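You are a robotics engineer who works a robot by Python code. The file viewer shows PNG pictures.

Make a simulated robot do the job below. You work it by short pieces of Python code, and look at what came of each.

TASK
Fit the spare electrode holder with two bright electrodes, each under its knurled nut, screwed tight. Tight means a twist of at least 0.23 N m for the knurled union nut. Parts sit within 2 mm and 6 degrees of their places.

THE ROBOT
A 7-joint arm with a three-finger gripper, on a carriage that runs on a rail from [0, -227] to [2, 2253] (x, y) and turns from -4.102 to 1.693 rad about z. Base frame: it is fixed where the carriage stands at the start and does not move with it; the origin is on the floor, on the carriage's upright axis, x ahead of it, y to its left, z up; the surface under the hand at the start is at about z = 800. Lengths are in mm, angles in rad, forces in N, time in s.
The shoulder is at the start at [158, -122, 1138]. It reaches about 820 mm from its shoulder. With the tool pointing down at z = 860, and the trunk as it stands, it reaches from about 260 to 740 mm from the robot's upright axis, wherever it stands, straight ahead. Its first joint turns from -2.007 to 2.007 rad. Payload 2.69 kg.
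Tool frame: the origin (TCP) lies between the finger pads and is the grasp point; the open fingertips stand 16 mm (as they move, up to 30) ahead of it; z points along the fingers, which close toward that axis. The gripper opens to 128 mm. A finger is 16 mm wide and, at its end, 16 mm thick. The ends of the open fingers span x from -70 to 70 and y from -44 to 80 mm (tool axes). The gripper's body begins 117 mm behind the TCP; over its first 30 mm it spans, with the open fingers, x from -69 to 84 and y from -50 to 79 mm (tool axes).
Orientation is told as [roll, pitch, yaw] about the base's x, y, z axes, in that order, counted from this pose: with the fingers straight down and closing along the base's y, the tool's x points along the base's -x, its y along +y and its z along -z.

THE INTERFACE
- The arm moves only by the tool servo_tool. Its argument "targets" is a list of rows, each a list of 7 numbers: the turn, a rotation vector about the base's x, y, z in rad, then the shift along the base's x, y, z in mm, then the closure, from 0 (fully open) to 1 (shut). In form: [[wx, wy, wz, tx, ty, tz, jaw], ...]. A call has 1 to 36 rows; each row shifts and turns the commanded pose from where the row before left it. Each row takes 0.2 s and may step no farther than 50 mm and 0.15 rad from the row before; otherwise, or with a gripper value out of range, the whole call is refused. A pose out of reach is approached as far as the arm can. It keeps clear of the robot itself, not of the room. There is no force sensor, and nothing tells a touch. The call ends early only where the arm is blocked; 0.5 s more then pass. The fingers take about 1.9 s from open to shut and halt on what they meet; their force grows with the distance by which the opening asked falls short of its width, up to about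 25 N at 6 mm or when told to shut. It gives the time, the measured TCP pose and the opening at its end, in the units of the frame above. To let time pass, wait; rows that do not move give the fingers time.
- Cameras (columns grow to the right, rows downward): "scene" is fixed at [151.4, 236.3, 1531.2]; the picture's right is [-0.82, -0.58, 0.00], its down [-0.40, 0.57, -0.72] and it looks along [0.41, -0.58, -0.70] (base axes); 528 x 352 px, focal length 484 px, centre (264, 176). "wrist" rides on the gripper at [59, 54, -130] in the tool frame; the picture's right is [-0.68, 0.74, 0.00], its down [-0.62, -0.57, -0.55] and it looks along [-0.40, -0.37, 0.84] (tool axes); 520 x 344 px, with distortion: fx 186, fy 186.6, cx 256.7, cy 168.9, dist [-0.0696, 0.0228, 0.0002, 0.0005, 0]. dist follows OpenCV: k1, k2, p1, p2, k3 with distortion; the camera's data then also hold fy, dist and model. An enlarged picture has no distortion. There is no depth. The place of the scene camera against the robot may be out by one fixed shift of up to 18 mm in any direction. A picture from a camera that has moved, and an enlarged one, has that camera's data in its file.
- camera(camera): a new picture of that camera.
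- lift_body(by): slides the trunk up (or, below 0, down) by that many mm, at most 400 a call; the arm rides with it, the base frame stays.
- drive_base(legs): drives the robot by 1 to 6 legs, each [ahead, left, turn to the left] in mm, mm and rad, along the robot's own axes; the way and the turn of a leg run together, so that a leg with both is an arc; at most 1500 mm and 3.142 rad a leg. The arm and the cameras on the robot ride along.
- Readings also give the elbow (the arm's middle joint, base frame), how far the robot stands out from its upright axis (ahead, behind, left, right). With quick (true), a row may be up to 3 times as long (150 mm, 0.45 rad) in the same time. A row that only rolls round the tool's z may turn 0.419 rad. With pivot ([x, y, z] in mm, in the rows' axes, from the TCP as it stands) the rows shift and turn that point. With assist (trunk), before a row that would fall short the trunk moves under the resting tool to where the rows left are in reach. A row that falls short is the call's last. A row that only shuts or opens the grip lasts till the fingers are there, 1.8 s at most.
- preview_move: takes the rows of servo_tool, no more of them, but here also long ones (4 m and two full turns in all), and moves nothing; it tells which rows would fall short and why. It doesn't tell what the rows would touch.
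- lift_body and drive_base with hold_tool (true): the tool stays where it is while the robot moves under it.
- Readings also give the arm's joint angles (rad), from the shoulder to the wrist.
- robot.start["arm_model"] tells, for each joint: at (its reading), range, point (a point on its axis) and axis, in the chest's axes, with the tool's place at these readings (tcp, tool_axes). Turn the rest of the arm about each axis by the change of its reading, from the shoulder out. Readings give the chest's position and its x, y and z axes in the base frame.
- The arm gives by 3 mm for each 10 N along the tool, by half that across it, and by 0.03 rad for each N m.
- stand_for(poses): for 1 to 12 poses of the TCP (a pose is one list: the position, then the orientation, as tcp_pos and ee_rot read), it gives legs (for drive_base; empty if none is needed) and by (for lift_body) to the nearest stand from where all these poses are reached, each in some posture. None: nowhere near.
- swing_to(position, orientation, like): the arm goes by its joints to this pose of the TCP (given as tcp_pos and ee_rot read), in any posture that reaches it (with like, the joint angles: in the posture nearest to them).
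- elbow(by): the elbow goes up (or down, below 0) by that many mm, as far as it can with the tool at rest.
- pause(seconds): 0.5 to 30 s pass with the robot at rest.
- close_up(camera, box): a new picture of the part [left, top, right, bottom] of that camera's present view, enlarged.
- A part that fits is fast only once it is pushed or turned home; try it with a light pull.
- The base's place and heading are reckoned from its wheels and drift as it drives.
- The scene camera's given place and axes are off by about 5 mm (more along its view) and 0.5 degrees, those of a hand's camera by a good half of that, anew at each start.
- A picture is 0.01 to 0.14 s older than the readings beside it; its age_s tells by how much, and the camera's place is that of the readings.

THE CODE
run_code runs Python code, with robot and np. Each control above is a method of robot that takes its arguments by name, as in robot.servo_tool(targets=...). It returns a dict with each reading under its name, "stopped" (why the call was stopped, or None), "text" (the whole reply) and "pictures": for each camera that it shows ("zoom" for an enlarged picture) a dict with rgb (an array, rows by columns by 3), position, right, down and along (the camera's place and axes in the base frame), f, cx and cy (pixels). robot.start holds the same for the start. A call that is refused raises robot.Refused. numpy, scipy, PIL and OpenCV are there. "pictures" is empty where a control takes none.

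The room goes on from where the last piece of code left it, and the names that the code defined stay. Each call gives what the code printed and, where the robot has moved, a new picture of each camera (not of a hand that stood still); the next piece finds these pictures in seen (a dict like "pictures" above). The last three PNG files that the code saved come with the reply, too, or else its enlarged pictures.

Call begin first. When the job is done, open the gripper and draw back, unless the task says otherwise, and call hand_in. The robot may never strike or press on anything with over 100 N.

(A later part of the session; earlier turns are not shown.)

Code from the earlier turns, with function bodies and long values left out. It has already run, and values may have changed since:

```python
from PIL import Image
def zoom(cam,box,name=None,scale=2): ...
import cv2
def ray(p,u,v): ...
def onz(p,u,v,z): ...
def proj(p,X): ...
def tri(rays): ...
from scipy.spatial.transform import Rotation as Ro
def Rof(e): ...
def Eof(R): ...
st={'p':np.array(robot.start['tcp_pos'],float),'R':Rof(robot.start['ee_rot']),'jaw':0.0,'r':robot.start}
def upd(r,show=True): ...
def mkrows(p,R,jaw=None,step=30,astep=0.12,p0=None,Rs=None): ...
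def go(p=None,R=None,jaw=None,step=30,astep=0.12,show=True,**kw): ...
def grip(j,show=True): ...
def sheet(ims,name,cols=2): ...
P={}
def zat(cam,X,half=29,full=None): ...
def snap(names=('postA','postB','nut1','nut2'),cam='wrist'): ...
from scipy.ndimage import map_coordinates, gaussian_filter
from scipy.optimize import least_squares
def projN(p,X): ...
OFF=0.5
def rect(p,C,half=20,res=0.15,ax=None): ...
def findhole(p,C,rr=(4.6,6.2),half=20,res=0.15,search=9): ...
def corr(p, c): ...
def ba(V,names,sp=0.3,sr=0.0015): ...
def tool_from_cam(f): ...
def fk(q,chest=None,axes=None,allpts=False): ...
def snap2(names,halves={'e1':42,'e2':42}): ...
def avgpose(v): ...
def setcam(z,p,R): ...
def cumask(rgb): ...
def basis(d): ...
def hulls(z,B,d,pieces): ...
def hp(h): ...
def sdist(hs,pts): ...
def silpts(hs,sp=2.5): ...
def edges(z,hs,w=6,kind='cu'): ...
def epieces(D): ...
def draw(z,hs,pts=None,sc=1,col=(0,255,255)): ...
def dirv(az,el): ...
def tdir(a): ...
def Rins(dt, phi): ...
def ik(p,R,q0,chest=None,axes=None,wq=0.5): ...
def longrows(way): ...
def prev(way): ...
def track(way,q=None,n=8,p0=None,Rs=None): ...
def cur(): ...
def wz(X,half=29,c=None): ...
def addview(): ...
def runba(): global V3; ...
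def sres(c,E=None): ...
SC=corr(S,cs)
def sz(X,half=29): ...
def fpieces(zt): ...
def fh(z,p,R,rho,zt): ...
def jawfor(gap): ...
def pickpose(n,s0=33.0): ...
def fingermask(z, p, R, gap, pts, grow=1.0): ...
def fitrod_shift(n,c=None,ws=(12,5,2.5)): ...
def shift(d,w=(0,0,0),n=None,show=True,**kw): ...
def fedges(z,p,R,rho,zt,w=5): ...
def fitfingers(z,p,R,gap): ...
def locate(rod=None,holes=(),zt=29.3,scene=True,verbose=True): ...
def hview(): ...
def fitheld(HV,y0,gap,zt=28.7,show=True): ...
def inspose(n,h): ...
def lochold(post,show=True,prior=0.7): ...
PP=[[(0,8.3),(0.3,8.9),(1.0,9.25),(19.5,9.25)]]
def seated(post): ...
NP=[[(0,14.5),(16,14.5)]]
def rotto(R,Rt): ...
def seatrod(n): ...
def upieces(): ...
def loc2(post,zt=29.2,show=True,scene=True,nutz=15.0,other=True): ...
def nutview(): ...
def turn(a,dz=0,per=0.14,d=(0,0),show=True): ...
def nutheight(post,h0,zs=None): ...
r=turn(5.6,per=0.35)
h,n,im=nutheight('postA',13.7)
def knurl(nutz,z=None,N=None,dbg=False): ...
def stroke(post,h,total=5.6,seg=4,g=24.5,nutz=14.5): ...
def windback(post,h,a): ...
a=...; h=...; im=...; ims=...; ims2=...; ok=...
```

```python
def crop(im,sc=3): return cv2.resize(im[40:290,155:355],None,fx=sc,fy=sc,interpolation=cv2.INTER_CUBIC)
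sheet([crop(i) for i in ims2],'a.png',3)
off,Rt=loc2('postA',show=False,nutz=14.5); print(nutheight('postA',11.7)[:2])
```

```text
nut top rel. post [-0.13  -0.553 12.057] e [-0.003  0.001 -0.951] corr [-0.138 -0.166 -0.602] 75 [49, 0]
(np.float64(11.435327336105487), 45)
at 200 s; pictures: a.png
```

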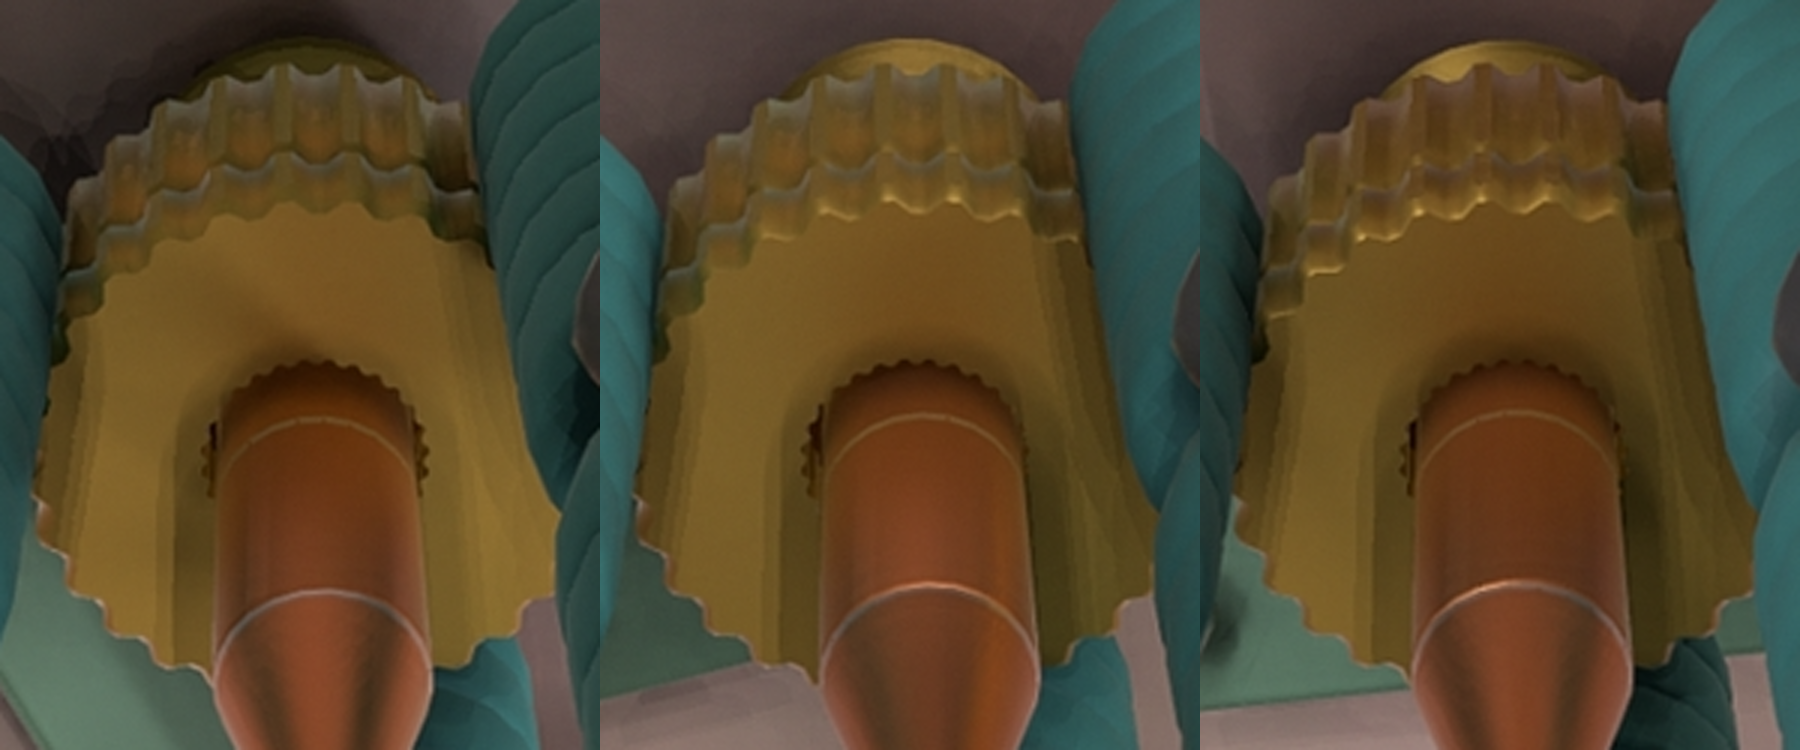

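```python
ZT=setcam(nutview(),np.zeros(3),np.eye(3))
def kfeat(rgb,nutz=15.2):
    f=np.log(gaussian_filter(rgb.astype(float),(0.7,0.7,0))+12); gy,gx=np.gradient(f,axis=(0,1)); G=np.sqrt((gx**2+gy**2).sum(2)); G=G/(gaussian_filter(G,5)+0.01)
    F=[]
    for a0,a1,zs_ in ((2,78,(0,5,16)),(240,305,(0,)),(135,190,(0,))):
        a=np.radians(np.arange(a0,a1,0.3)); hw=np.hanning(len(a))**0.5
        for dz in zs_:
            for rr in np.arange(13.0,15.2,0.2):
                uv=projN(ZT,np.stack([rr*np.cos(a),rr*np.sin(a),np.full_like(a,nutz+dz)],1))-OFF
                s=map_coordinates(G,[uv[:,1],uv[:,0]],order=1); s=s-(s*hw).sum()/hw.sum(); F.append((s*hw*np.exp(-30j*a)).mean())
    return np.array(F)
def kslip(F,F0):
    c=(F*np.conj(F0)).sum(); return -np.angle(c)/30, abs(c)/np.linalg.norm(F)/np.linalg.norm(F0)
for seq in (ims[:5],ims2): print([np.round(kslip(kfeat(i),kfeat(seq[0])),3) for i in seq])
def turnseg(total,seg,F0,ims,pitch=1.5):
    for i in range(seg):
        r=turn(-total/seg,dz=-pitch*total/seg/2/np.pi)
        im=nutview()['rgb']; ims.append(im); s,q=kslip(kfeat(im),F0); print('   slip',round(s,3),round(q,2))
        if r['stopped'] or abs(s)>0.025: return False,(i+1)*total/seg
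    return True,total
def stroke(post,h,total=5.6,seg=4,g=24.5,nutz=14.5):
    off,Rt=loc2(post,zt=29.7,show=False,nutz=nutz)
    shift(np.array([0,0,h])-off,n=1,show=False)
    grip(jawfor(30),False); grip(jawfor(g)); ims=[nutview()['rgb']]
    ok,a=turnseg(total,seg,kfeat(ims[0]),ims); return ims,ok,a
ok,a=turnseg(2.8,2,kfeat(ims2[0]),ims2)
if ok:
    h,im=windback('postA',11.0,5.6)
    ims3,ok,a=stroke('postA',h)
    if ok: h,im=windback('postA',h-1.3,a)
    sheet([crop(i,2) for i in ims3],'b.png',5 if len(ims3)<5 else 3); sheet([im],'a.png',1)
```

```text
[array([-0.,  1.]), array([-0.006,  0.827]), array([-0.003,  0.749]), array([-0.012,  0.747]), array([-0.01 ,  0.766])]
[array([0., 1.]), array([0.004, 0.841]), array([0.007, 0.821])]
t 202.8 p [461.7, -340.7, 876.5] e [-0.007, -0.006, -2.355] gap 28.0 q [0.539, 0.232, 0.777, 1.833, -0.169, 0.627, 1.429] 
   slip 0.005 0.76
t 205.1 p [462.1, -340.2, 876.5] e [-0.001, -0.004, 2.535] gap 27.6 q [0.332, 0.522, 0.801, 1.772, -0.168, 0.665, 2.721] 
   slip 0.015 0.57
t 209.9 p [460.5, -341.4, 876.8] e [0.001, 0.0, 1.848] gap 40.2 q [1.023, -0.449, 0.785, 1.798, -0.169, 0.649, -2.588] 
nut top 10.97 57
nut top rel. post [-0.724  0.377 12.441] e [ 0.   -0.    1.85] corr [ 0.31  -0.376  0.041] 60 [74, 121]
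t 211.7 p [461.6, -340.6, 876.5] e [0.001, -0.002, 1.846] gap 27.3 q [1.021, -0.447, 0.792, 1.792, -0.168, 0.651, -2.59] 
t 214.1 p [463.4, -341.7, 875.5] e [0.003, -0.002, 0.446] gap 27.3 q [0.929, -0.314, 0.78, 1.82, -0.155, 0.63, -1.227] 
   slip -0.002 0.85
t 216.5 p [461.9, -342.2, 875.8] e [0.004, 0.001, -0.954] gap 27.3 q [0.747, -0.058, 0.766, 1.857, -0.148, 0.599, 0.106] 
   slip 0.003 0.82
t 218.8 p [460.1, -342.2, 875.0] e [0.001, 0.0, -2.351] gap 27.3 q [0.538, 0.237, 0.773, 1.843, -0.157, 0.607, 1.422] 
   slip -0.003 0.84
t 221.1 p [461.1, -341.3, 874.5] e [0.003, -0.004, 2.536] gap 27.3 q [0.377, 0.457, 0.796, 1.785, -0.176, 0.654, 2.752] 
   slip 0.003 0.86
t 225.3 p [462.4, -341.9, 876.3] e [0.0, 0.0, 1.856] gap 40.2 q [1.019, -0.443, 0.789, 1.798, -0.162, 0.644, -2.602] 
nut top 9.64 61
at 225 s; pictures: scene, wrist, b.png, a.png
```

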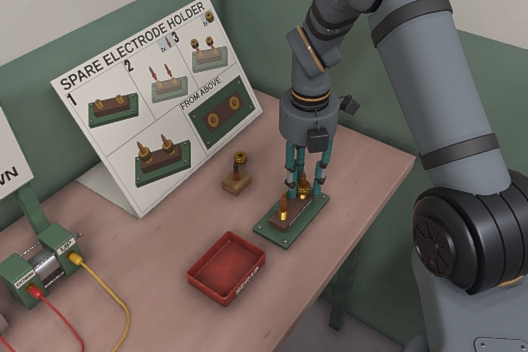

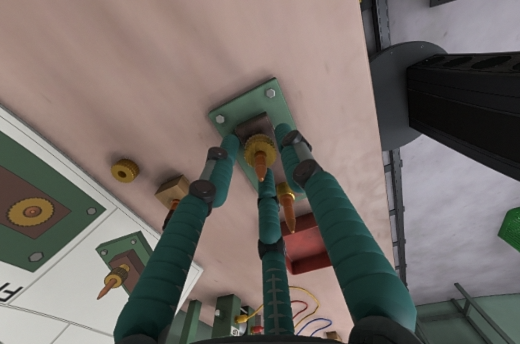

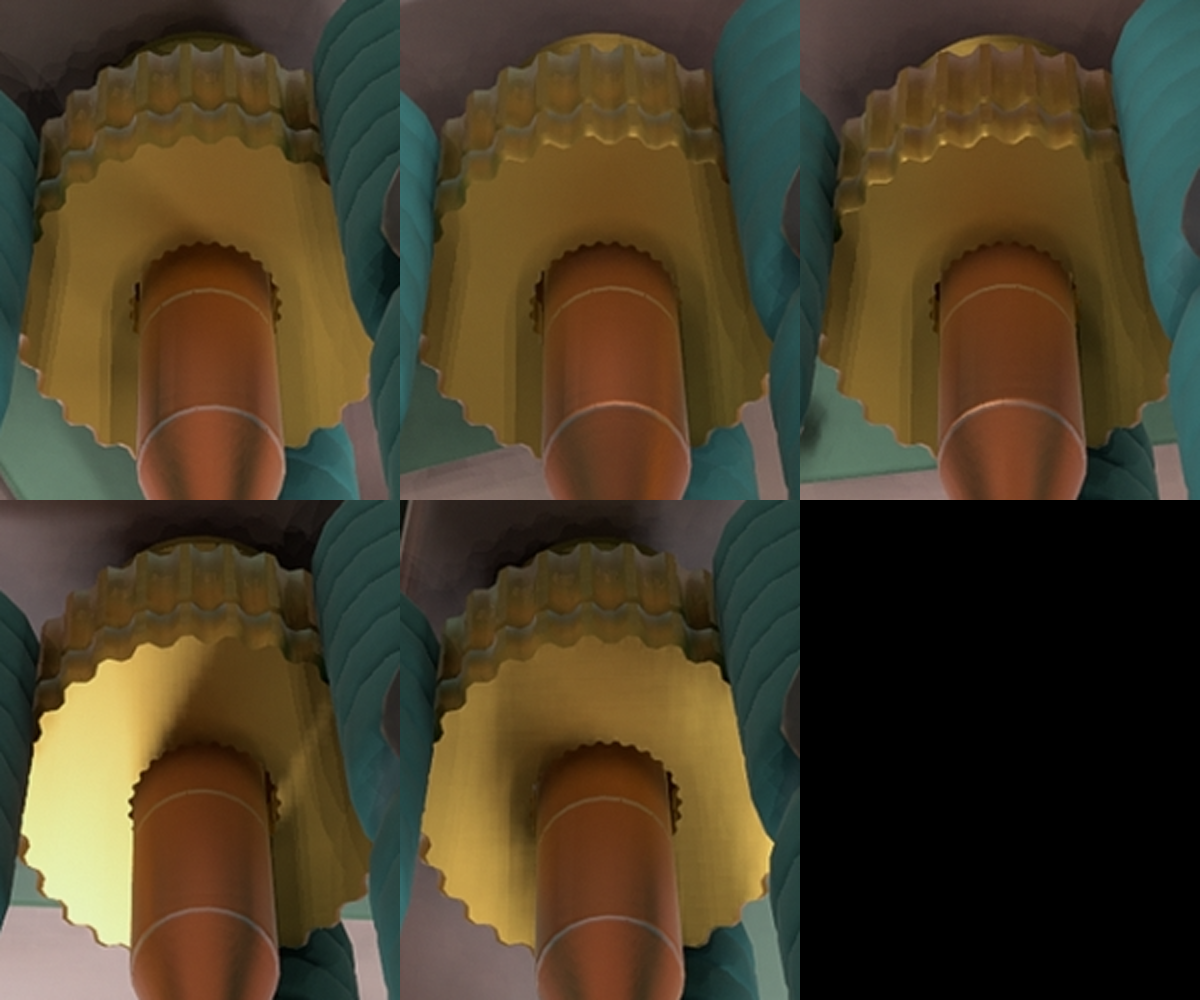

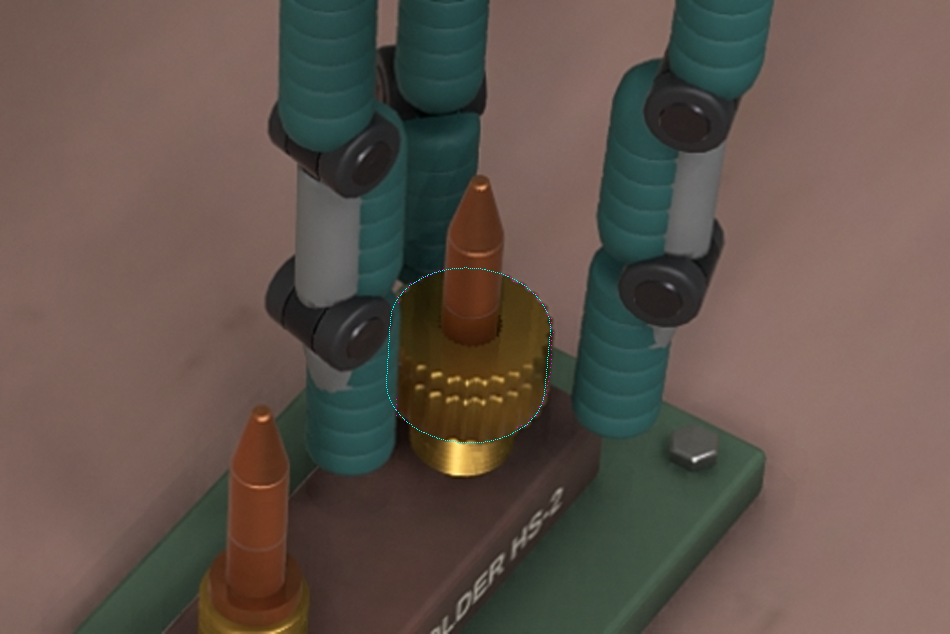

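```python
def yaw(): return Eof(cur()[2])[2]
def wrap(a): return (a+np.pi)%(2*np.pi)-np.pi
off,Rt=loc2('postA',zt=29.7,show=False,nutz=14.0)
shift(np.array([0,0,h])-off,n=1,show=False)
grip(jawfor(30),False); grip(jawfor(24.5))
ims4=[nutview()['rgb']]; F0=kfeat(ims4[0],14.7); ycmd=yaw(); used=0
for i in range(17):
    r=turn(-0.3,dz=-0.072,per=0.1,show=False); ycmd-=0.3; used+=0.3
    im=nutview()['rgb']; ims4.append(im); s,q=kslip(kfeat(im,14.7),F0)
    print(round(used,1),'lag',round(wrap(yaw()-ycmd),4),'slip',round(s,3),round(q,2),'gap',r['finger_gap'],r['tcp_pos'],r['stopped'])
    if r['stopped'] or abs(s)>0.025: break
sheet([crop(i,2) for i in [ims4[0]]+ims4[-2:]],'b.png',3)
```

```text
nut top rel. post [ 0.369 -0.043 11.346] e [-0.002 -0.     1.856] corr [-0.579 -0.611 -0.654] 61 [59, 119]
t 227.1 p [461.6, -342.2, 873.2] e [-0.004, -0.003, 1.852] gap 27.5 q [1.019, -0.442, 0.792, 1.799, -0.161, 0.639, -2.597] 
0.3 lag -0.0041 slip -0.003 0.96 gap 27.5 [461.7, -342.1, 873.1] None
0.6 lag -0.0046 slip -0.003 0.88 gap 27.5 [461.8, -341.9, 873.1] None
0.9 lag -0.0039 slip -0.005 0.86 gap 27.5 [461.9, -341.9, 873.0] None
1.2 lag -0.0033 slip -0.005 0.84 gap 27.5 [462.0, -341.8, 872.9] None
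1.5 lag -0.0042 slip -0.006 0.8 gap 27.5 [462.1, -341.7, 872.9] None
1.8 lag -0.0044 slip -0.008 0.79 gap 27.5 [460.9, -341.3, 874.7] None
2.1 lag -0.0014 slip -0.008 0.78 gap 27.5 [461.0, -341.4, 874.6] None
2.4 lag -0.0008 slip -0.006 0.77 gap 27.5 [461.2, -341.5, 874.6] None
2.7 lag 0.003 slip -0.003 0.74 gap 27.5 [461.3, -341.7, 874.7] None
3.0 lag -0.002 slip -0.008 0.7 gap 27.5 [462.0, -341.8, 874.5] None
3.3 lag 0.0029 slip -0.009 0.45 gap 27.5 [461.8, -342.0, 874.6] None
3.6 lag 0.0035 slip -0.013 0.18 gap 27.5 [461.5, -342.1, 874.6] None
3.9 lag 0.0051 slip 0.035 0.19 gap 27.5 [461.6, -342.1, 874.0] None
at 239 s; pictures: scene, wrist, b.png
```

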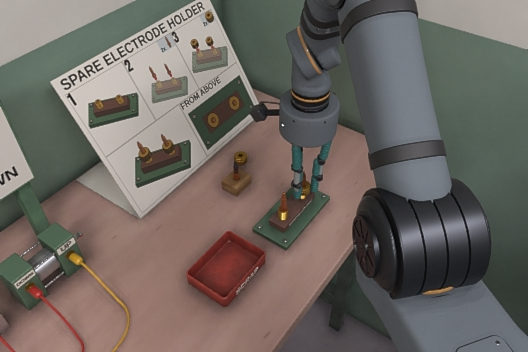

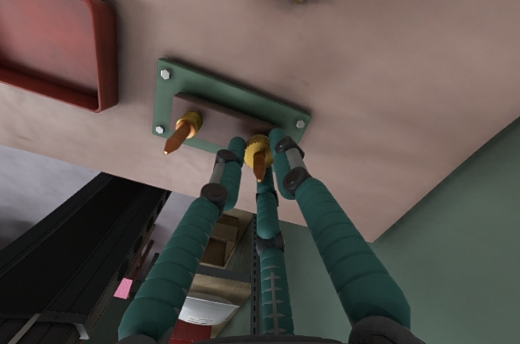

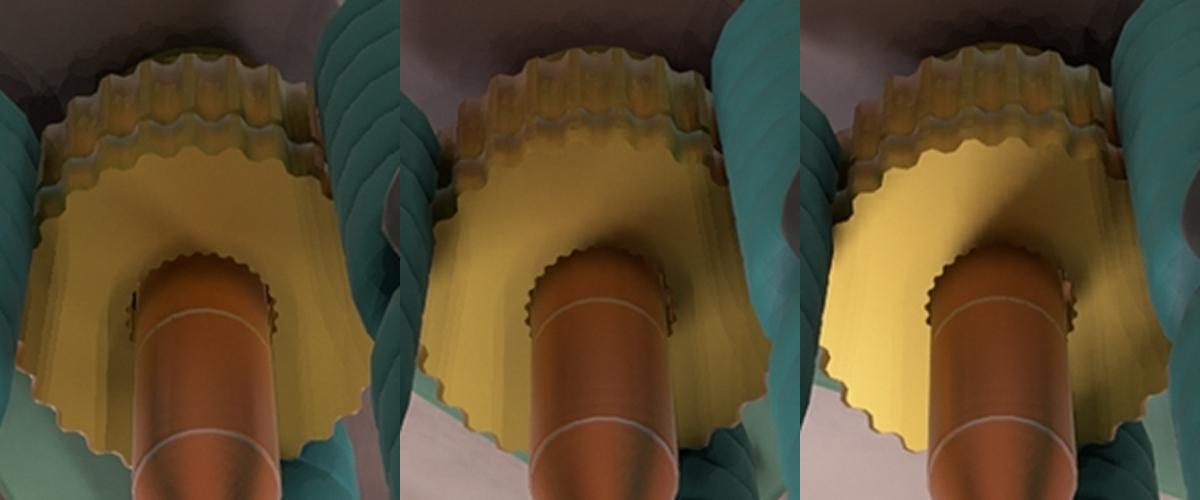

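```python
for a_,b_ in zip(ims4[-5:-1],ims4[-4:]): print(np.round(kslip(kfeat(b_,15.5),kfeat(a_,15.5)),3))
for i in range(5):
    r=turn(-0.07,per=0.035,show=False); ycmd-=0.07; used+=0.07
    im=nutview()['rgb']; s,q=kslip(kfeat(im,15.5),kfeat(ims4[-1],15.5)); ims4.append(im)
    print(round(used,2),'lag',round(wrap(yaw()-ycmd),4),'slip',round(s,3),round(q,2),'gap',r['finger_gap'],r['tcp_pos'],r['joint angles'][6],r['stopped'])
    if r['stopped'] or abs(s)>0.04: break
sheet([crop(i,2) for i in ims4[-6:]],'b.png',3)
```

```text
[-0.009  0.89 ]
[-0.013  0.7  ]
[-0.02   0.671]
[-0.025  0.691]
3.97 lag 0.007 slip -0.009 0.98 gap 27.5 [461.6, -342.1, 873.9] 1.215 None
4.04 lag 0.0023 slip -0.04 0.4 gap 27.5 [461.3, -342.0, 874.0] 1.288 None
4.11 lag -0.0008 slip -0.051 0.56 gap 27.5 [461.2, -341.6, 874.2] 1.356 None
at 241 s; pictures: scene, wrist, b.png
```

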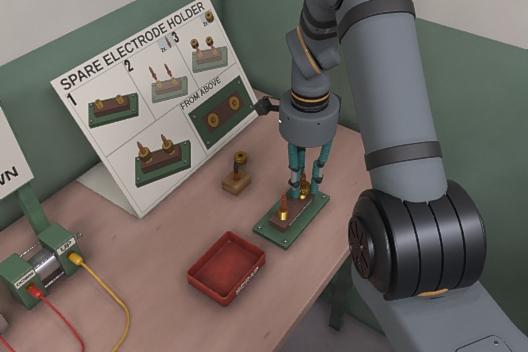

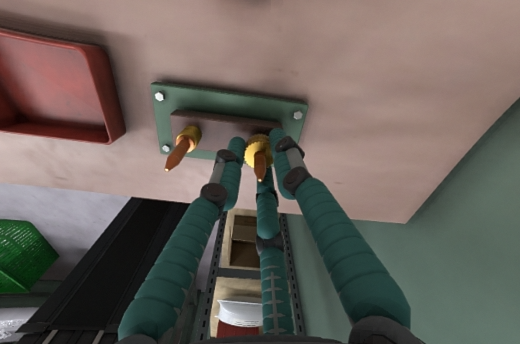

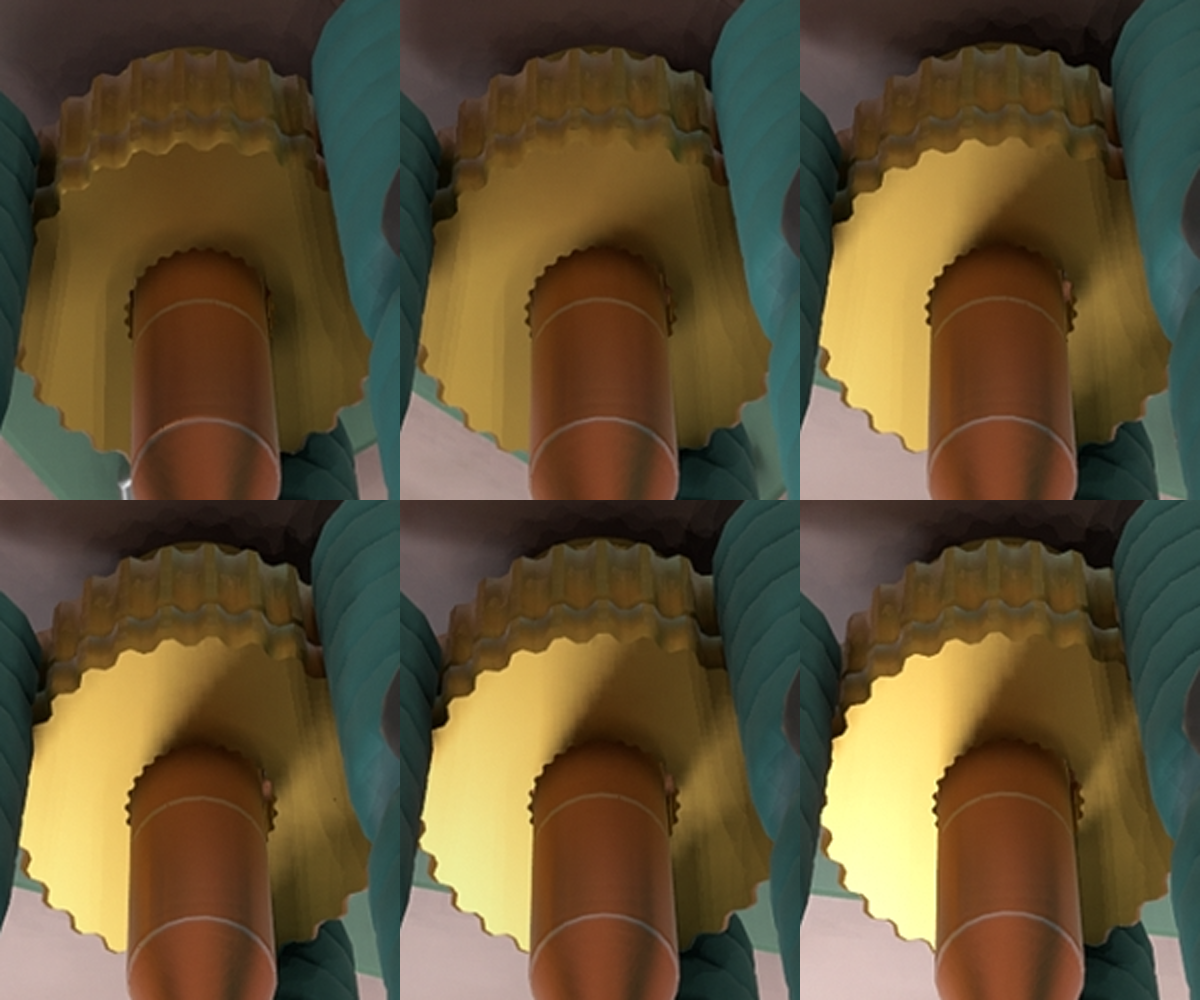

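```python
def fullview():
    f,p,R=cur(); return setcam(f,p,R)
def motion(A,B,post):
    ga,gb=[cv2.cvtColor(x['rgb'],cv2.COLOR_RGB2GRAY) for x in (A,B)]
    m=np.full(ga.shape,255,np.uint8); cv2.fillPoly(m,[np.array([[90,344],[190,170],[215,115],[305,110],[340,160],[440,344]])],0)
    pts=cv2.goodFeaturesToTrack(ga,200,0.01,6,mask=m)
    q,s,e=cv2.calcOpticalFlowPyrLK(ga,gb,pts,None,winSize=(13,13),maxLevel=2,criteria=(3,50,0.001))
    pts,q=pts[s[:,0]==1,0]+0.5,q[s[:,0]==1,0]+0.5; X=[];U=[]
    for a,b in zip(pts,q):
        o,d=ray(A,*a); Y=o+d*(810-o[2])/d[2] if d[2]<-0.05 else None
        if Y is None or Y[0]<335 or Y[1]<-610 or Y[0]>950: Y=o+d*1100
        X.append(Y);U.append(b)
    def res(y):
        Rm=Ro.from_rotvec(y[:3]).as_matrix(); C=dict(A); c0=P[post]+[0,0,24]
        C['position']=c0+Rm@(A['position']-c0)+y[3:]
        for k in ('right','down','along'): C[k]=Rm@A[k]
        return np.concatenate([proj(C,x)-proj(A,x)-(u-a) for x,u,a in zip(X,U,pts)]+[y[3:]*0.05])
    o=least_squares(res,np.zeros(6),loss='cauchy',f_scale=0.1,x_scale=[1e-3]*3+[1]*3)
    return o.x,len(X),np.median(np.abs(o.fun))
def springback(post):
    A=fullview(); q0=st['r']['joint angles'][6]; grip(jawfor(40),False); upd(robot.pause(seconds=0.7),False); B=fullview()
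    y,n,mad=motion(A,B,post); print('spring-back rot',y[:3],'shift',y[3:],n,round(mad,3),'q7',q0,st['r']['joint angles'][6],'-> N m',round(-y[2]/0.03,2)); return y
y=springback('postA')
print(nutheight('postA',8.8)[:2])
```

```text
spring-back rot [ 0.001 -0.001 -0.004] shift [ 1.2   -0.582 -0.434] 60 0.259 q7 1.356 1.356 -> N m 0.12
(np.float64(8.773230507474091), 54)
at 243 s; pictures: scene, wrist, 693_zoom.png
```

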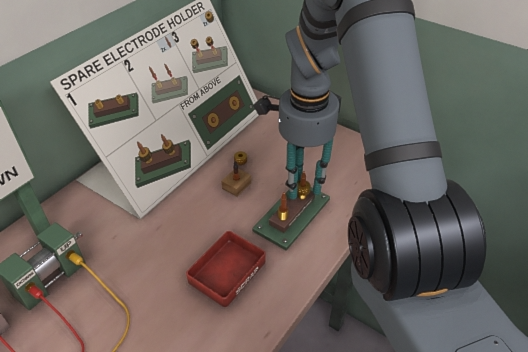

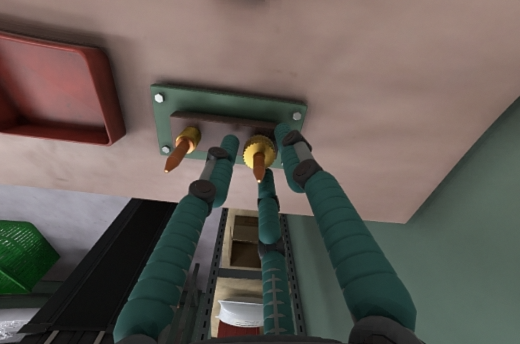

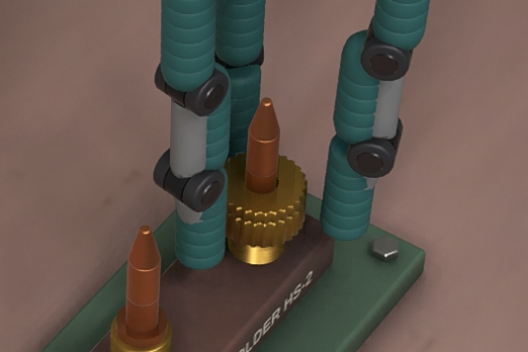

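```python
turn(1.6,per=0.35)
h=8.8; NZ=11.5
for i in range(2):
    off,Rt=loc2('postA',zt=29.7,show=False,nutz=NZ)
    if np.linalg.norm(np.array([0,0,h])-off)>0.4: shift(np.array([0,0,h])-off,n=1,show=False)
A=fullview()
grip(jawfor(30),False); grip(1.0); B=fullview(); print('on closing',motion(A,B,'postA'))
def tighten(n,step=0.1,stop=2):
    ims=[nutview()['rgb']]; yc=yaw(); tot=0; sl=0; cnt=0
    for i in range(n):
        r=turn(-step,dz=-0.02,per=0.05,show=False); yc-=step; tot+=step
        im=nutview()['rgb']; s,q=kslip(kfeat(im,NZ+0.5),kfeat(ims[-1],NZ+0.5)); ims.append(im); sl+=s
        print(round(tot,2),'lag',round(wrap(yaw()-yc),4),'slip',round(s,3),round(q,2),'nut turned',round(tot+sl,3),'gap',r['finger_gap'],r['stopped'])
        cnt=cnt+1 if abs(s)>0.7*step else 0
        if r['stopped'] or cnt>=stop: break
    return ims
ims5=tighten(14,0.08)
y=springback('postA')
sheet([crop(i,2) for i in [ims5[0]]+ims5[-5:]],'b.png',3)
```

```text
t 244.5 p [462.4, -342.9, 873.2] e [-0.006, -0.004, -0.659] gap 39.8 q [0.775, -0.105, 0.768, 1.859, -0.162, 0.59, -0.155] 
nut top rel. post [ 0.463 -1.219 12.195] e [-0.006 -0.004 -0.658] corr [-0.607 -0.902  0.361] 65 [64, 14]
nut top rel. post [-0.53   0.744  8.432] e [-0.005 -0.002 -0.663] corr [-0.078 -0.506 -0.304] 67 [69, 14]
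t 246.8 p [461.1, -342.6, 871.3] e [-0.005, -0.004, -0.663] gap 27.3 q [0.773, -0.101, 0.777, 1.861, -0.157, 0.578, -0.147] 
on closing (array([-0.001, -0.001, -0.   ,  0.12 , -0.819, -0.067]), 120, np.float64(0.11704944288175056))
0.08 lag 0.0121 slip -0.015 0.85 nut turned 0.065 gap 27.3 None
0.16 lag 0.0168 slip -0.011 0.98 nut turned 0.134 gap 27.3 None
0.24 lag 0.0192 slip -0.008 0.97 nut turned 0.206 gap 27.3 None
0.32 lag 0.015 slip -0.015 0.98 nut turned 0.271 gap 27.3 None
0.4 lag 0.0205 slip -0.007 0.97 nut turned 0.344 gap 27.3 None
0.48 lag 0.0211 slip -0.008 0.93 nut turned 0.416 gap 27.3 None
0.56 lag 0.0219 slip -0.007 0.96 nut turned 0.489 gap 27.3 None
0.64 lag 0.025 slip 0.001 0.95 nut turned 0.57 gap 27.3 None
0.72 lag 0.0239 slip -0.006 0.96 nut turned 0.644 gap 27.3 None
0.8 lag 0.0285 slip -0.012 0.88 nut turned 0.712 gap 27.3 None
0.88 lag 0.0282 slip -0.011 0.93 nut turned 0.781 gap 27.3 None
0.96 lag 0.0124 slip -0.062 0.39 nut turned 0.799 gap 27.3 None
1.04 lag 0.0133 slip -0.042 0.58 nut turned 0.837 gap 27.3 None
1.12 lag 0.01 slip -0.039 0.52 nut turned 0.878 gap 27.3 None
spring-back rot [-0.    -0.    -0.009] shift [ 0.059 -0.221  0.672] 116 0.207 q7 0.881 0.888 -> N m 0.31
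at 259 s; pictures: scene, wrist, b.png
```

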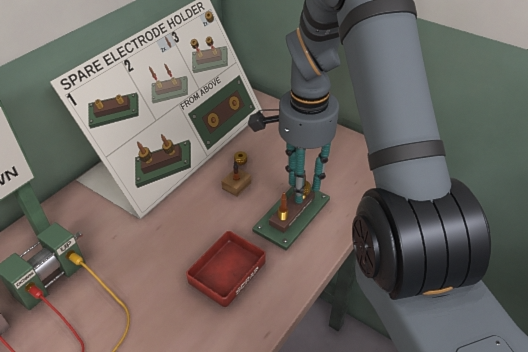

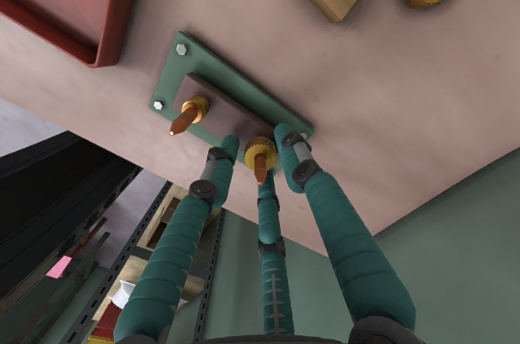

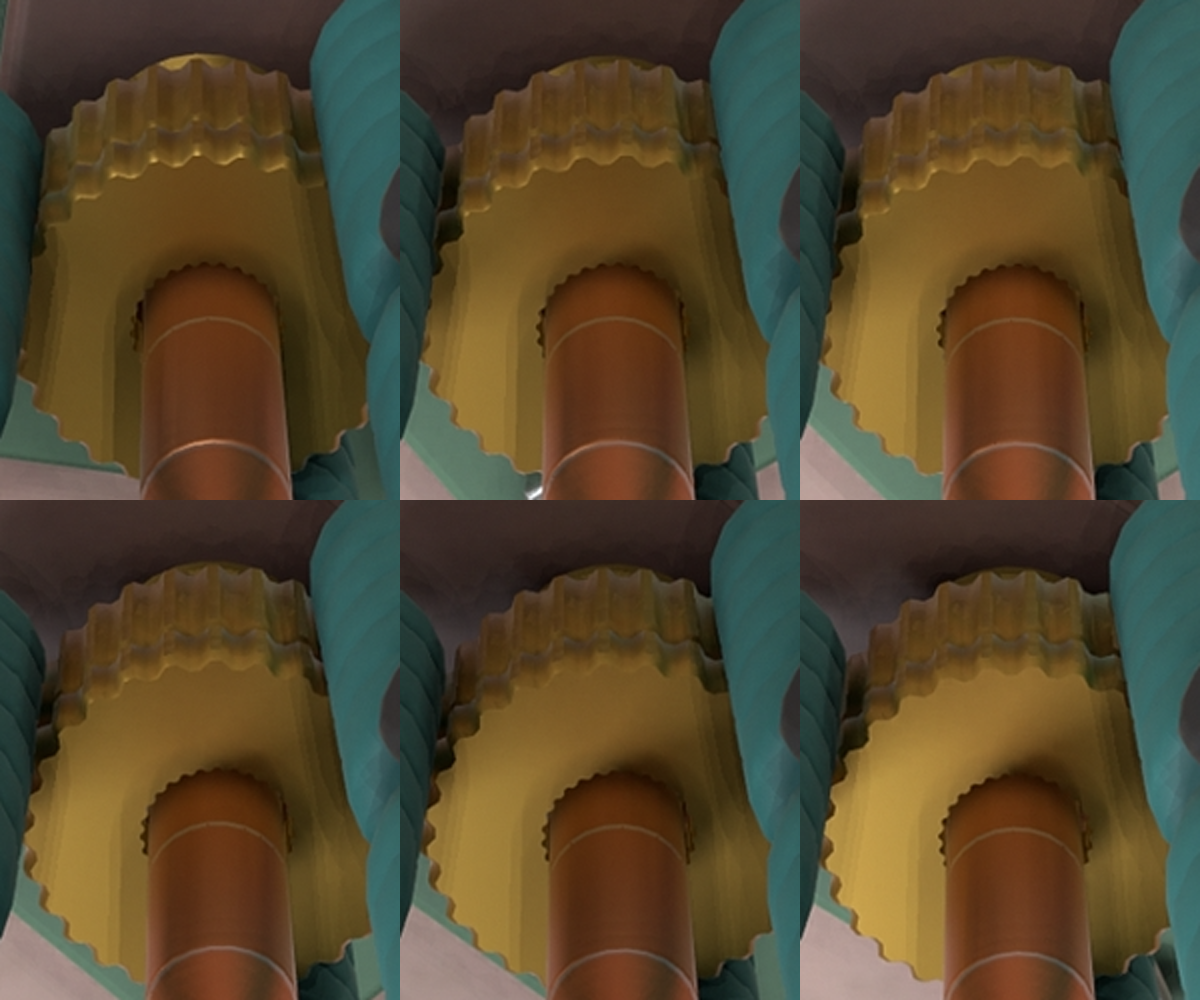

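```python
def proof(post,h,twist=0.035):
    for i in range(2):
        off,Rt=loc2(post,zt=29.7,show=False,nutz=NZ)
        if np.linalg.norm(np.array([0,0,h])-off)>0.5: shift(np.array([0,0,h])-off,n=1,show=False)
    turn(-0.05,per=0.05,show=False)   # take up play in the tightening direction
    s0=sz(P[post]+[0,0,5]); w0=nutview()['rgb']; A=fullview()
    grip(jawfor(30),False); grip(1.0,False); turn(-twist,per=0.02,show=False)
    y=springback(post)
    s1=sz(P[post]+[0,0,5]); w1=nutview()['rgb']; m=motion(A,fullview(),post)[0]
    s,q=kslip(kfeat(w1,NZ+0.3),kfeat(w0,NZ+0.3)); print('hand turned',round(-m[2],4),'knurl vs hand',round(s,4),round(q,2),'-> nut turned',round(-m[2]+s,4))
    cr=lambda s:cv2.resize(s['rgb'][100:260,184:344],None,fx=3,fy=3,interpolation=cv2.INTER_CUBIC)
    sheet([cr(s0),cr(s1),crop(w0,2),crop(w1,2)],'b.png',4)
h,n,_=nutheight('postA',8.6); print(h,n)
proof('postA',h)
```

```text
8.849010473453996 41
nut top rel. post [0.662 0.618 9.68 ] e [-0.003  0.002 -1.783] corr [-0.144 -0.636 -0.474] 123 [49, 72]
nut top rel. post [-0.072  0.081  8.409] e [-0.002  0.001 -1.781] corr [-0.245 -0.822  0.042] 120 [47, 73]
spring-back rot [ 0.001 -0.001 -0.016] shift [-0.796 -0.853  1.208] 81 0.195 q7 0.944 0.956 -> N m 0.54
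hand turned 0.0389 knurl vs hand -0.0269 0.61 -> nut turned 0.0119
at 264 s; pictures: scene, wrist, b.png
```

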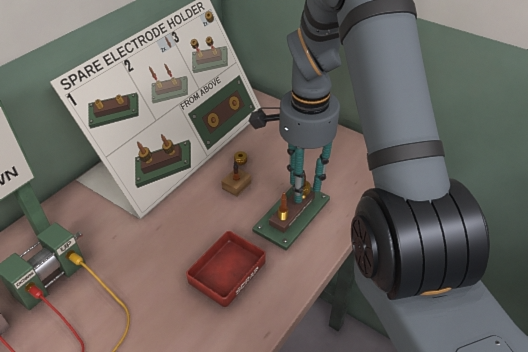

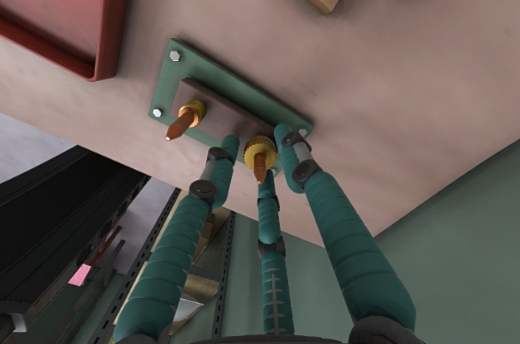

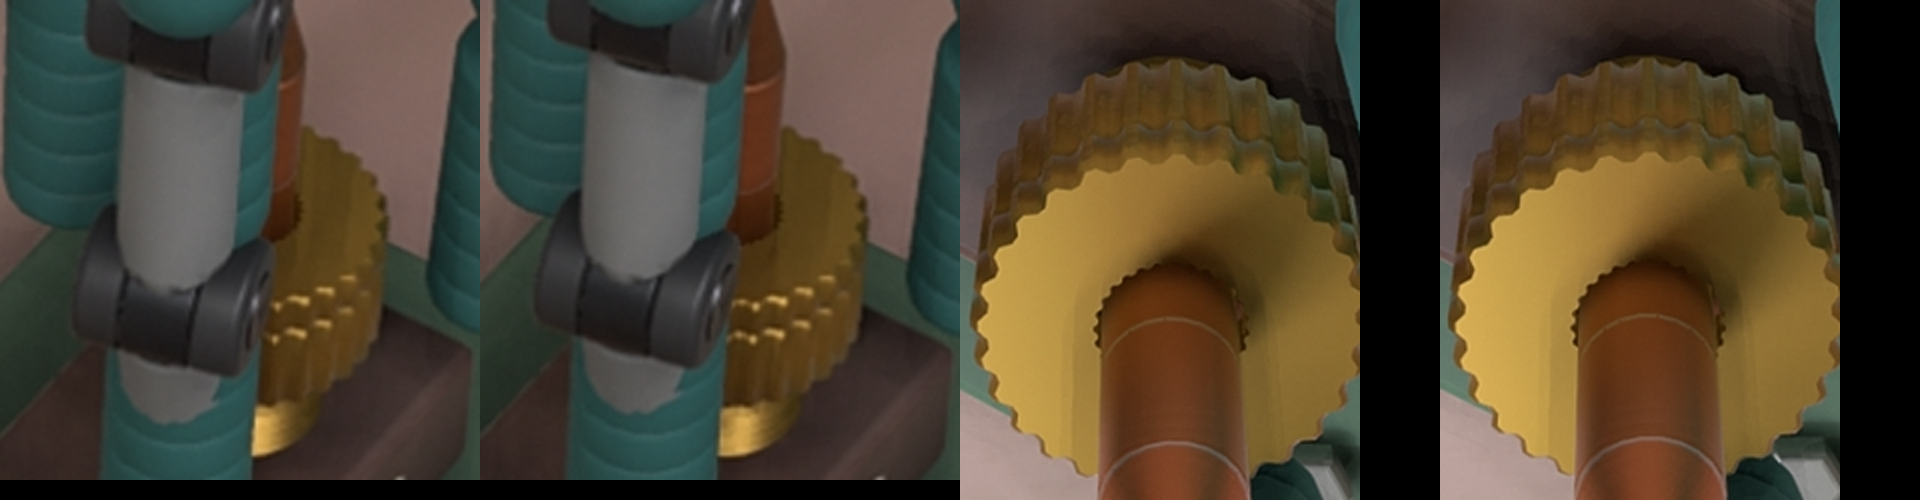

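```python
go(st['p']+[0,0,95],st['R'],step=15)
for u,v in [(138,265),(233,313),(330,225),(245,182)]: print(onz(SC,282.5+(u-528)/6.4,140+v/6.4,821))
print('poster foot',onz(SC,139,217,800),onz(SC,263,112,800),'nut2',P['nut2'])
turn(1.8,per=0.35)
Rn=Rof([0,0,1.5]); pn=np.r_[P['nut2'][:2],831.5]
print(prev([(pn+[0,0,130],Rn),(pn,Rn)]))
r=go(pn+[0,0,130],Rn,step=25)
z=wz(P['nut2'],half=60); Image.fromarray(z['rgb']).resize((1040,688),Image.LANCZOS).save('a.png')
```

```text
t 265.4 p [462.7, -341.4, 965.7] e [0.0, 0.002, -1.862] gap 39.6 q [0.66, 0.066, 0.552, 1.796, -0.243, 0.929, 0.89] 
[ 622.286 -284.408  821.   ]
[ 584.002 -285.415  821.   ]
[ 582.917 -335.536  821.   ]
[ 618.116 -335.348  821.   ]
poster foot [ 706.413 -126.723  800.   ] [ 707.629 -548.835  800.   ] nut2 [ 643.039 -375.117  815.969]
t 266.9 p [461.6, -341.9, 966.3] e [0.001, -0.006, -0.06] gap 39.6 q [0.869, -0.23, 0.555, 1.791, -0.239, 0.925, -0.827] 
would fall short: row 1, 2 (row 1: the arm is stretched; short by 18.0 mm and 0.14 rad; no clear posture reaches the last pose from here; it does with the tool turned by [-0.017, -0.262, 0.0] rad about the base axes; with assist the robot looks for a place from which the rows are in reach)
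t 270.1 p [625.3, -372.6, 961.6] e [-0.002, 0.005, 1.344] gap 39.6 q [0.538, 0.058, 1.285, 0.279, -0.623, 1.918, -2.557]
at 270 s; pictures: scene, wrist, a.png
```

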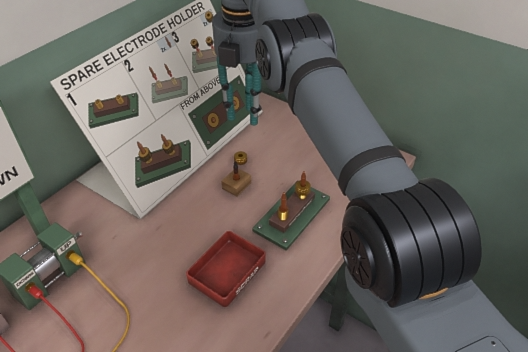

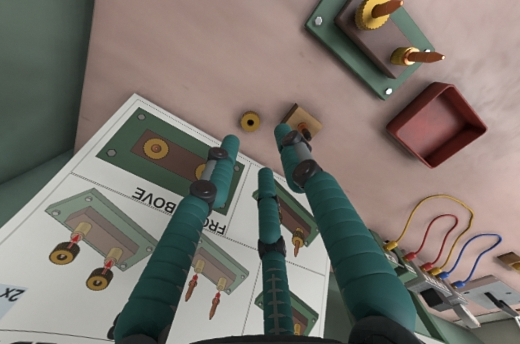

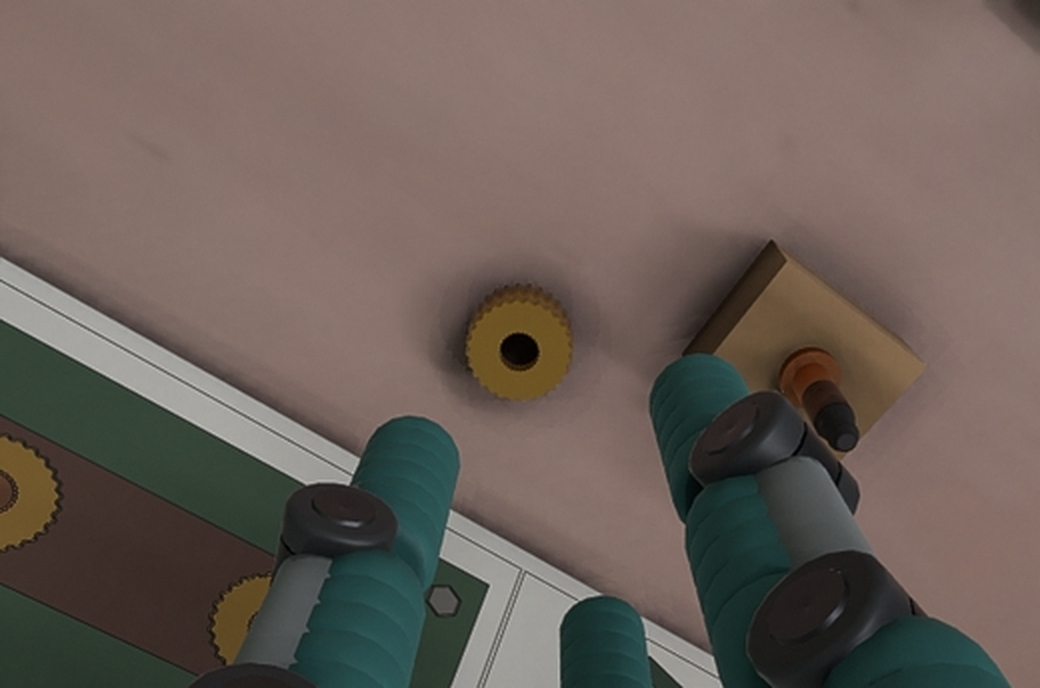

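```python
go([520,-300,985],Rof([0,0,0.8]),step=20)
print(robot.stand_for(poses=[[*map(float,pn),0,0,1.0],[*map(float,pn+[0,0,130]),0,0,1.0],[461.6,-274,875,0,0,1.85],[461.6,-274,875,0,0,-2.0]])['text'])
r=upd(robot.drive_base(legs=[[0,-150,0]],hold_tool=True)); print(r['text'])
```

```text
t 272.1 p [520.1, -297.9, 985.1] e [-0.003, 0.001, 0.793] gap 39.6 q [-0.293, 1.131, 0.826, 1.175, -0.379, 1.342, -2.009] 
legs: [[-0.2, -224.8, 0.0], [0.0, 0.0, -0.262]]
by: 0.0
t 275.5 p [519.3, -296.7, 985.0] e [-0.002, 0.002, 0.794] gap 39.6 q [-0.681, 1.312, 0.663, 1.485, -0.323, 1.168, -1.742] 
clock: 275.5
tcp_pos: [519.3, -296.7, 985.0]
ee_rot: [-0.002, 0.002, 0.794]
finger_gap: 39.6
joint angles: [-0.681, 1.312, 0.663, 1.485, -0.323, 1.168, -1.742]
elbow: [346.2, -169.2, 1363.4]
trunk travel left (down, up): [-775.0, 215.0]
robot x, y, heading: [1.8, -145.6, -0.001]
stands out: [591.0, 218.0, 2610.0, 290.0]
chest position: [0.4, -148.8, 1158.1]
chest axes: [[1.0, 0.0, -0.0001], [0.0, 1.0, 0.0007], [0.0001, -0.0007, 1.0]]
at 276 s; pictures: scene, wrist
```

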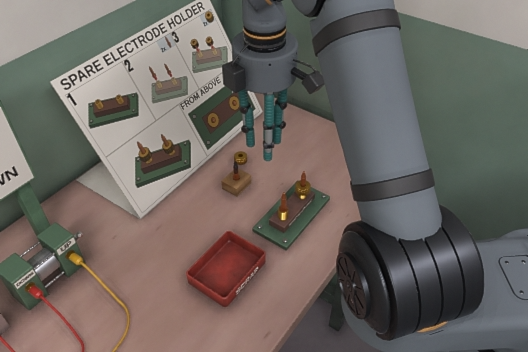

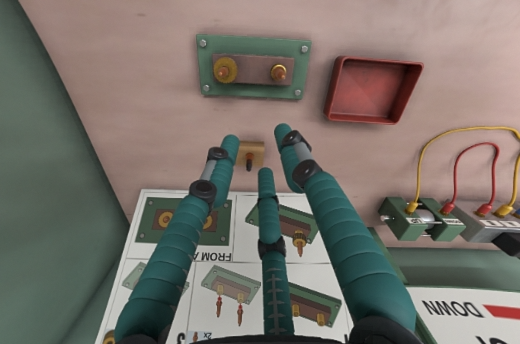

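```python
q,e=ik(st['p'],st['R'],np.array([0.55,-0.35,0.5,1.75,-0.28,1.0,-1.5])); print(q,e)
r=upd(robot.swing_to(position=[float(k) for k in st['p']],orientation=[0,0,0.794],like=[float(k) for k in q]))
t=prev([(pn+[0,0,130],Rn),(pn,Rn)]); print(t)
if 'every row' in t:
    go(pn+[0,0,130],Rn,step=25); go(pn+[0,0,60],Rn,step=20)
    pt,Rt,ims=locate(None,[P['nut2']],zt=29.7)
    c=cur(); z=wz(P['nut2'],half=36,c=c); print(findhole(z,P['nut2'],search=8)[:3]); z=setcam(z,pt,Rt); sheet([draw(z,hulls(z,P['nut2'],[0,0,-1],NP),sc=1.8)]+ims,'a.png')
```

```text
[ 0.541 -0.34   0.4    1.976 -0.239  0.891 -1.226] 0.0009680156910639859
t 278.9 p [518.6, -296.1, 984.0] e [-0.002, 0.002, 0.794] gap 39.6 q [0.503, -0.279, 0.4, 1.979, -0.237, 0.892, -1.251] 
every row is in reach
t 280.5 p [642.4, -373.3, 962.4] e [0.008, -0.001, 1.502] gap 39.6 q [0.531, -0.211, 0.904, 1.101, -0.382, 1.351, -2.201] 
t 281.7 p [643.2, -375.3, 891.0] e [-0.005, 0.001, 1.498] gap 39.6 q [0.545, -0.227, 1.018, 1.18, -0.297, 1.1, -2.114] 
located [ 643.843 -376.191  890.353] [-0.006  0.     1.498] corr [ 0.817 -0.155 -0.83 ] [-0.039 -0.396  0.009] holes 1 ef 136
(array([ 642.014, -374.751,  815.969]), np.float64(4.688484852663922), np.float64(0.29954863500691353))
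at 282 s; pictures: scene, wrist, a.png
```

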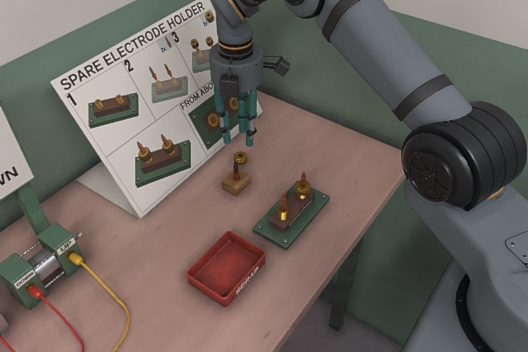

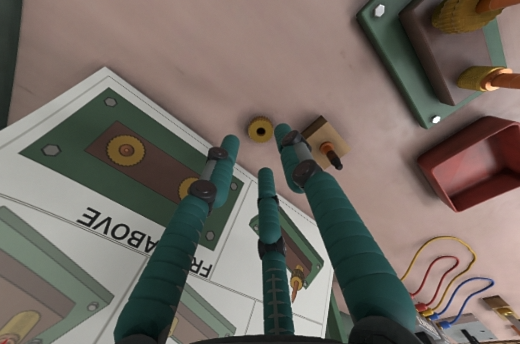

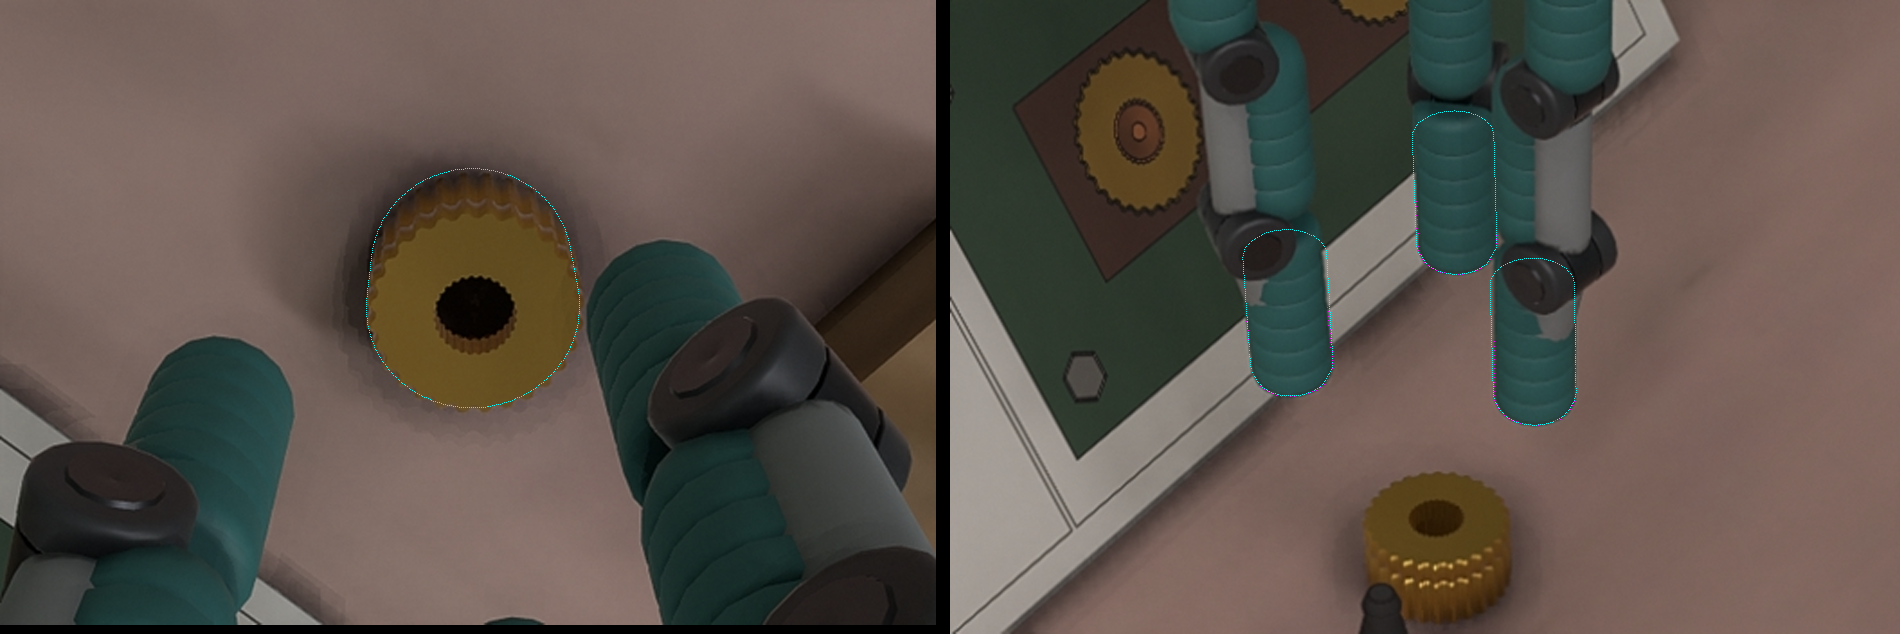

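```python
shift(pn+[0,0,22]-pt,rotto(Rn,Rt)*0.7)
pt,Rt,ims=locate(None,[P['nut2']],zt=29.7)
shift(pn-pt)
pt,Rt,ims=locate(None,[P['nut2']],zt=29.7)
if np.linalg.norm(pn-pt)>0.9:
    shift(pn-pt,n=1); pt,Rt,ims=locate(None,[P['nut2']],zt=29.7)
nut_t=Rt.T@(P['nut2']-pt); print('nut top in tool',nut_t)
for g in (34,29,24.5): grip(jawfor(g))
shift([0,0,20],n=3); go(st['p']+[0,0,100],st['R'],step=20)
c=cur(); X=c[1]+c[2]@[0,0,nut_t[2]]
z=wz(X,half=36,c=c); zs=sz(X); sheet([draw(k,hulls(k,X,c[2][:,2],NP),sc=1.8) for k in (z,zs)],'a.png')
```

```text
t 283.0 p [643.7, -377.0, 853.8] e [-0.005, 0.001, 1.498] gap 39.6 q [0.546, -0.227, 1.093, 1.185, -0.267, 1.004, -2.086] 
located [ 642.694 -376.801  853.87 ] [-0.005  0.001  1.497] corr [-0.777  0.732 -0.427] [ 0.053 -0.077  0.03 ] holes 1 ef 134
t 284.0 p [644.2, -374.3, 831.5] e [-0.005, 0.001, 1.498] gap 39.6 q [0.541, -0.225, 1.147, 1.171, -0.253, 0.956, -2.068] 
located [ 643.643 -375.341  830.916] [-0.005  0.001  1.498] corr [ 0.03   0.009 -0.84 ] [ 0.01  -0.031 -0.072] holes 1 ef 109
nut top in tool [-0.194  0.694 14.944]
t 284.6 p [644.0, -374.6, 832.0] e [-0.003, -0.004, 1.497] gap 33.5 q [0.543, -0.223, 1.15, 1.162, -0.251, 0.967, -2.077] 
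t 285.1 p [643.9, -374.7, 832.5] e [-0.003, -0.004, 1.497] gap 28.1 q [0.543, -0.223, 1.148, 1.164, -0.251, 0.965, -2.077] 
t 285.7 p [643.8, -374.7, 832.4] e [-0.003, -0.004, 1.497] gap 27.4 q [0.543, -0.223, 1.148, 1.162, -0.251, 0.967, -2.077] 
t 286.7 p [643.9, -374.0, 851.8] e [-0.003, -0.004, 1.497] gap 27.4 q [0.543, -0.225, 1.1, 1.178, -0.264, 1.007, -2.087] 
t 288.2 p [643.3, -375.0, 952.6] e [-0.002, -0.004, 1.497] gap 27.4 q [0.531, -0.208, 0.908, 1.136, -0.356, 1.292, -2.183]
at 288 s; pictures: scene, wrist, a.png
```

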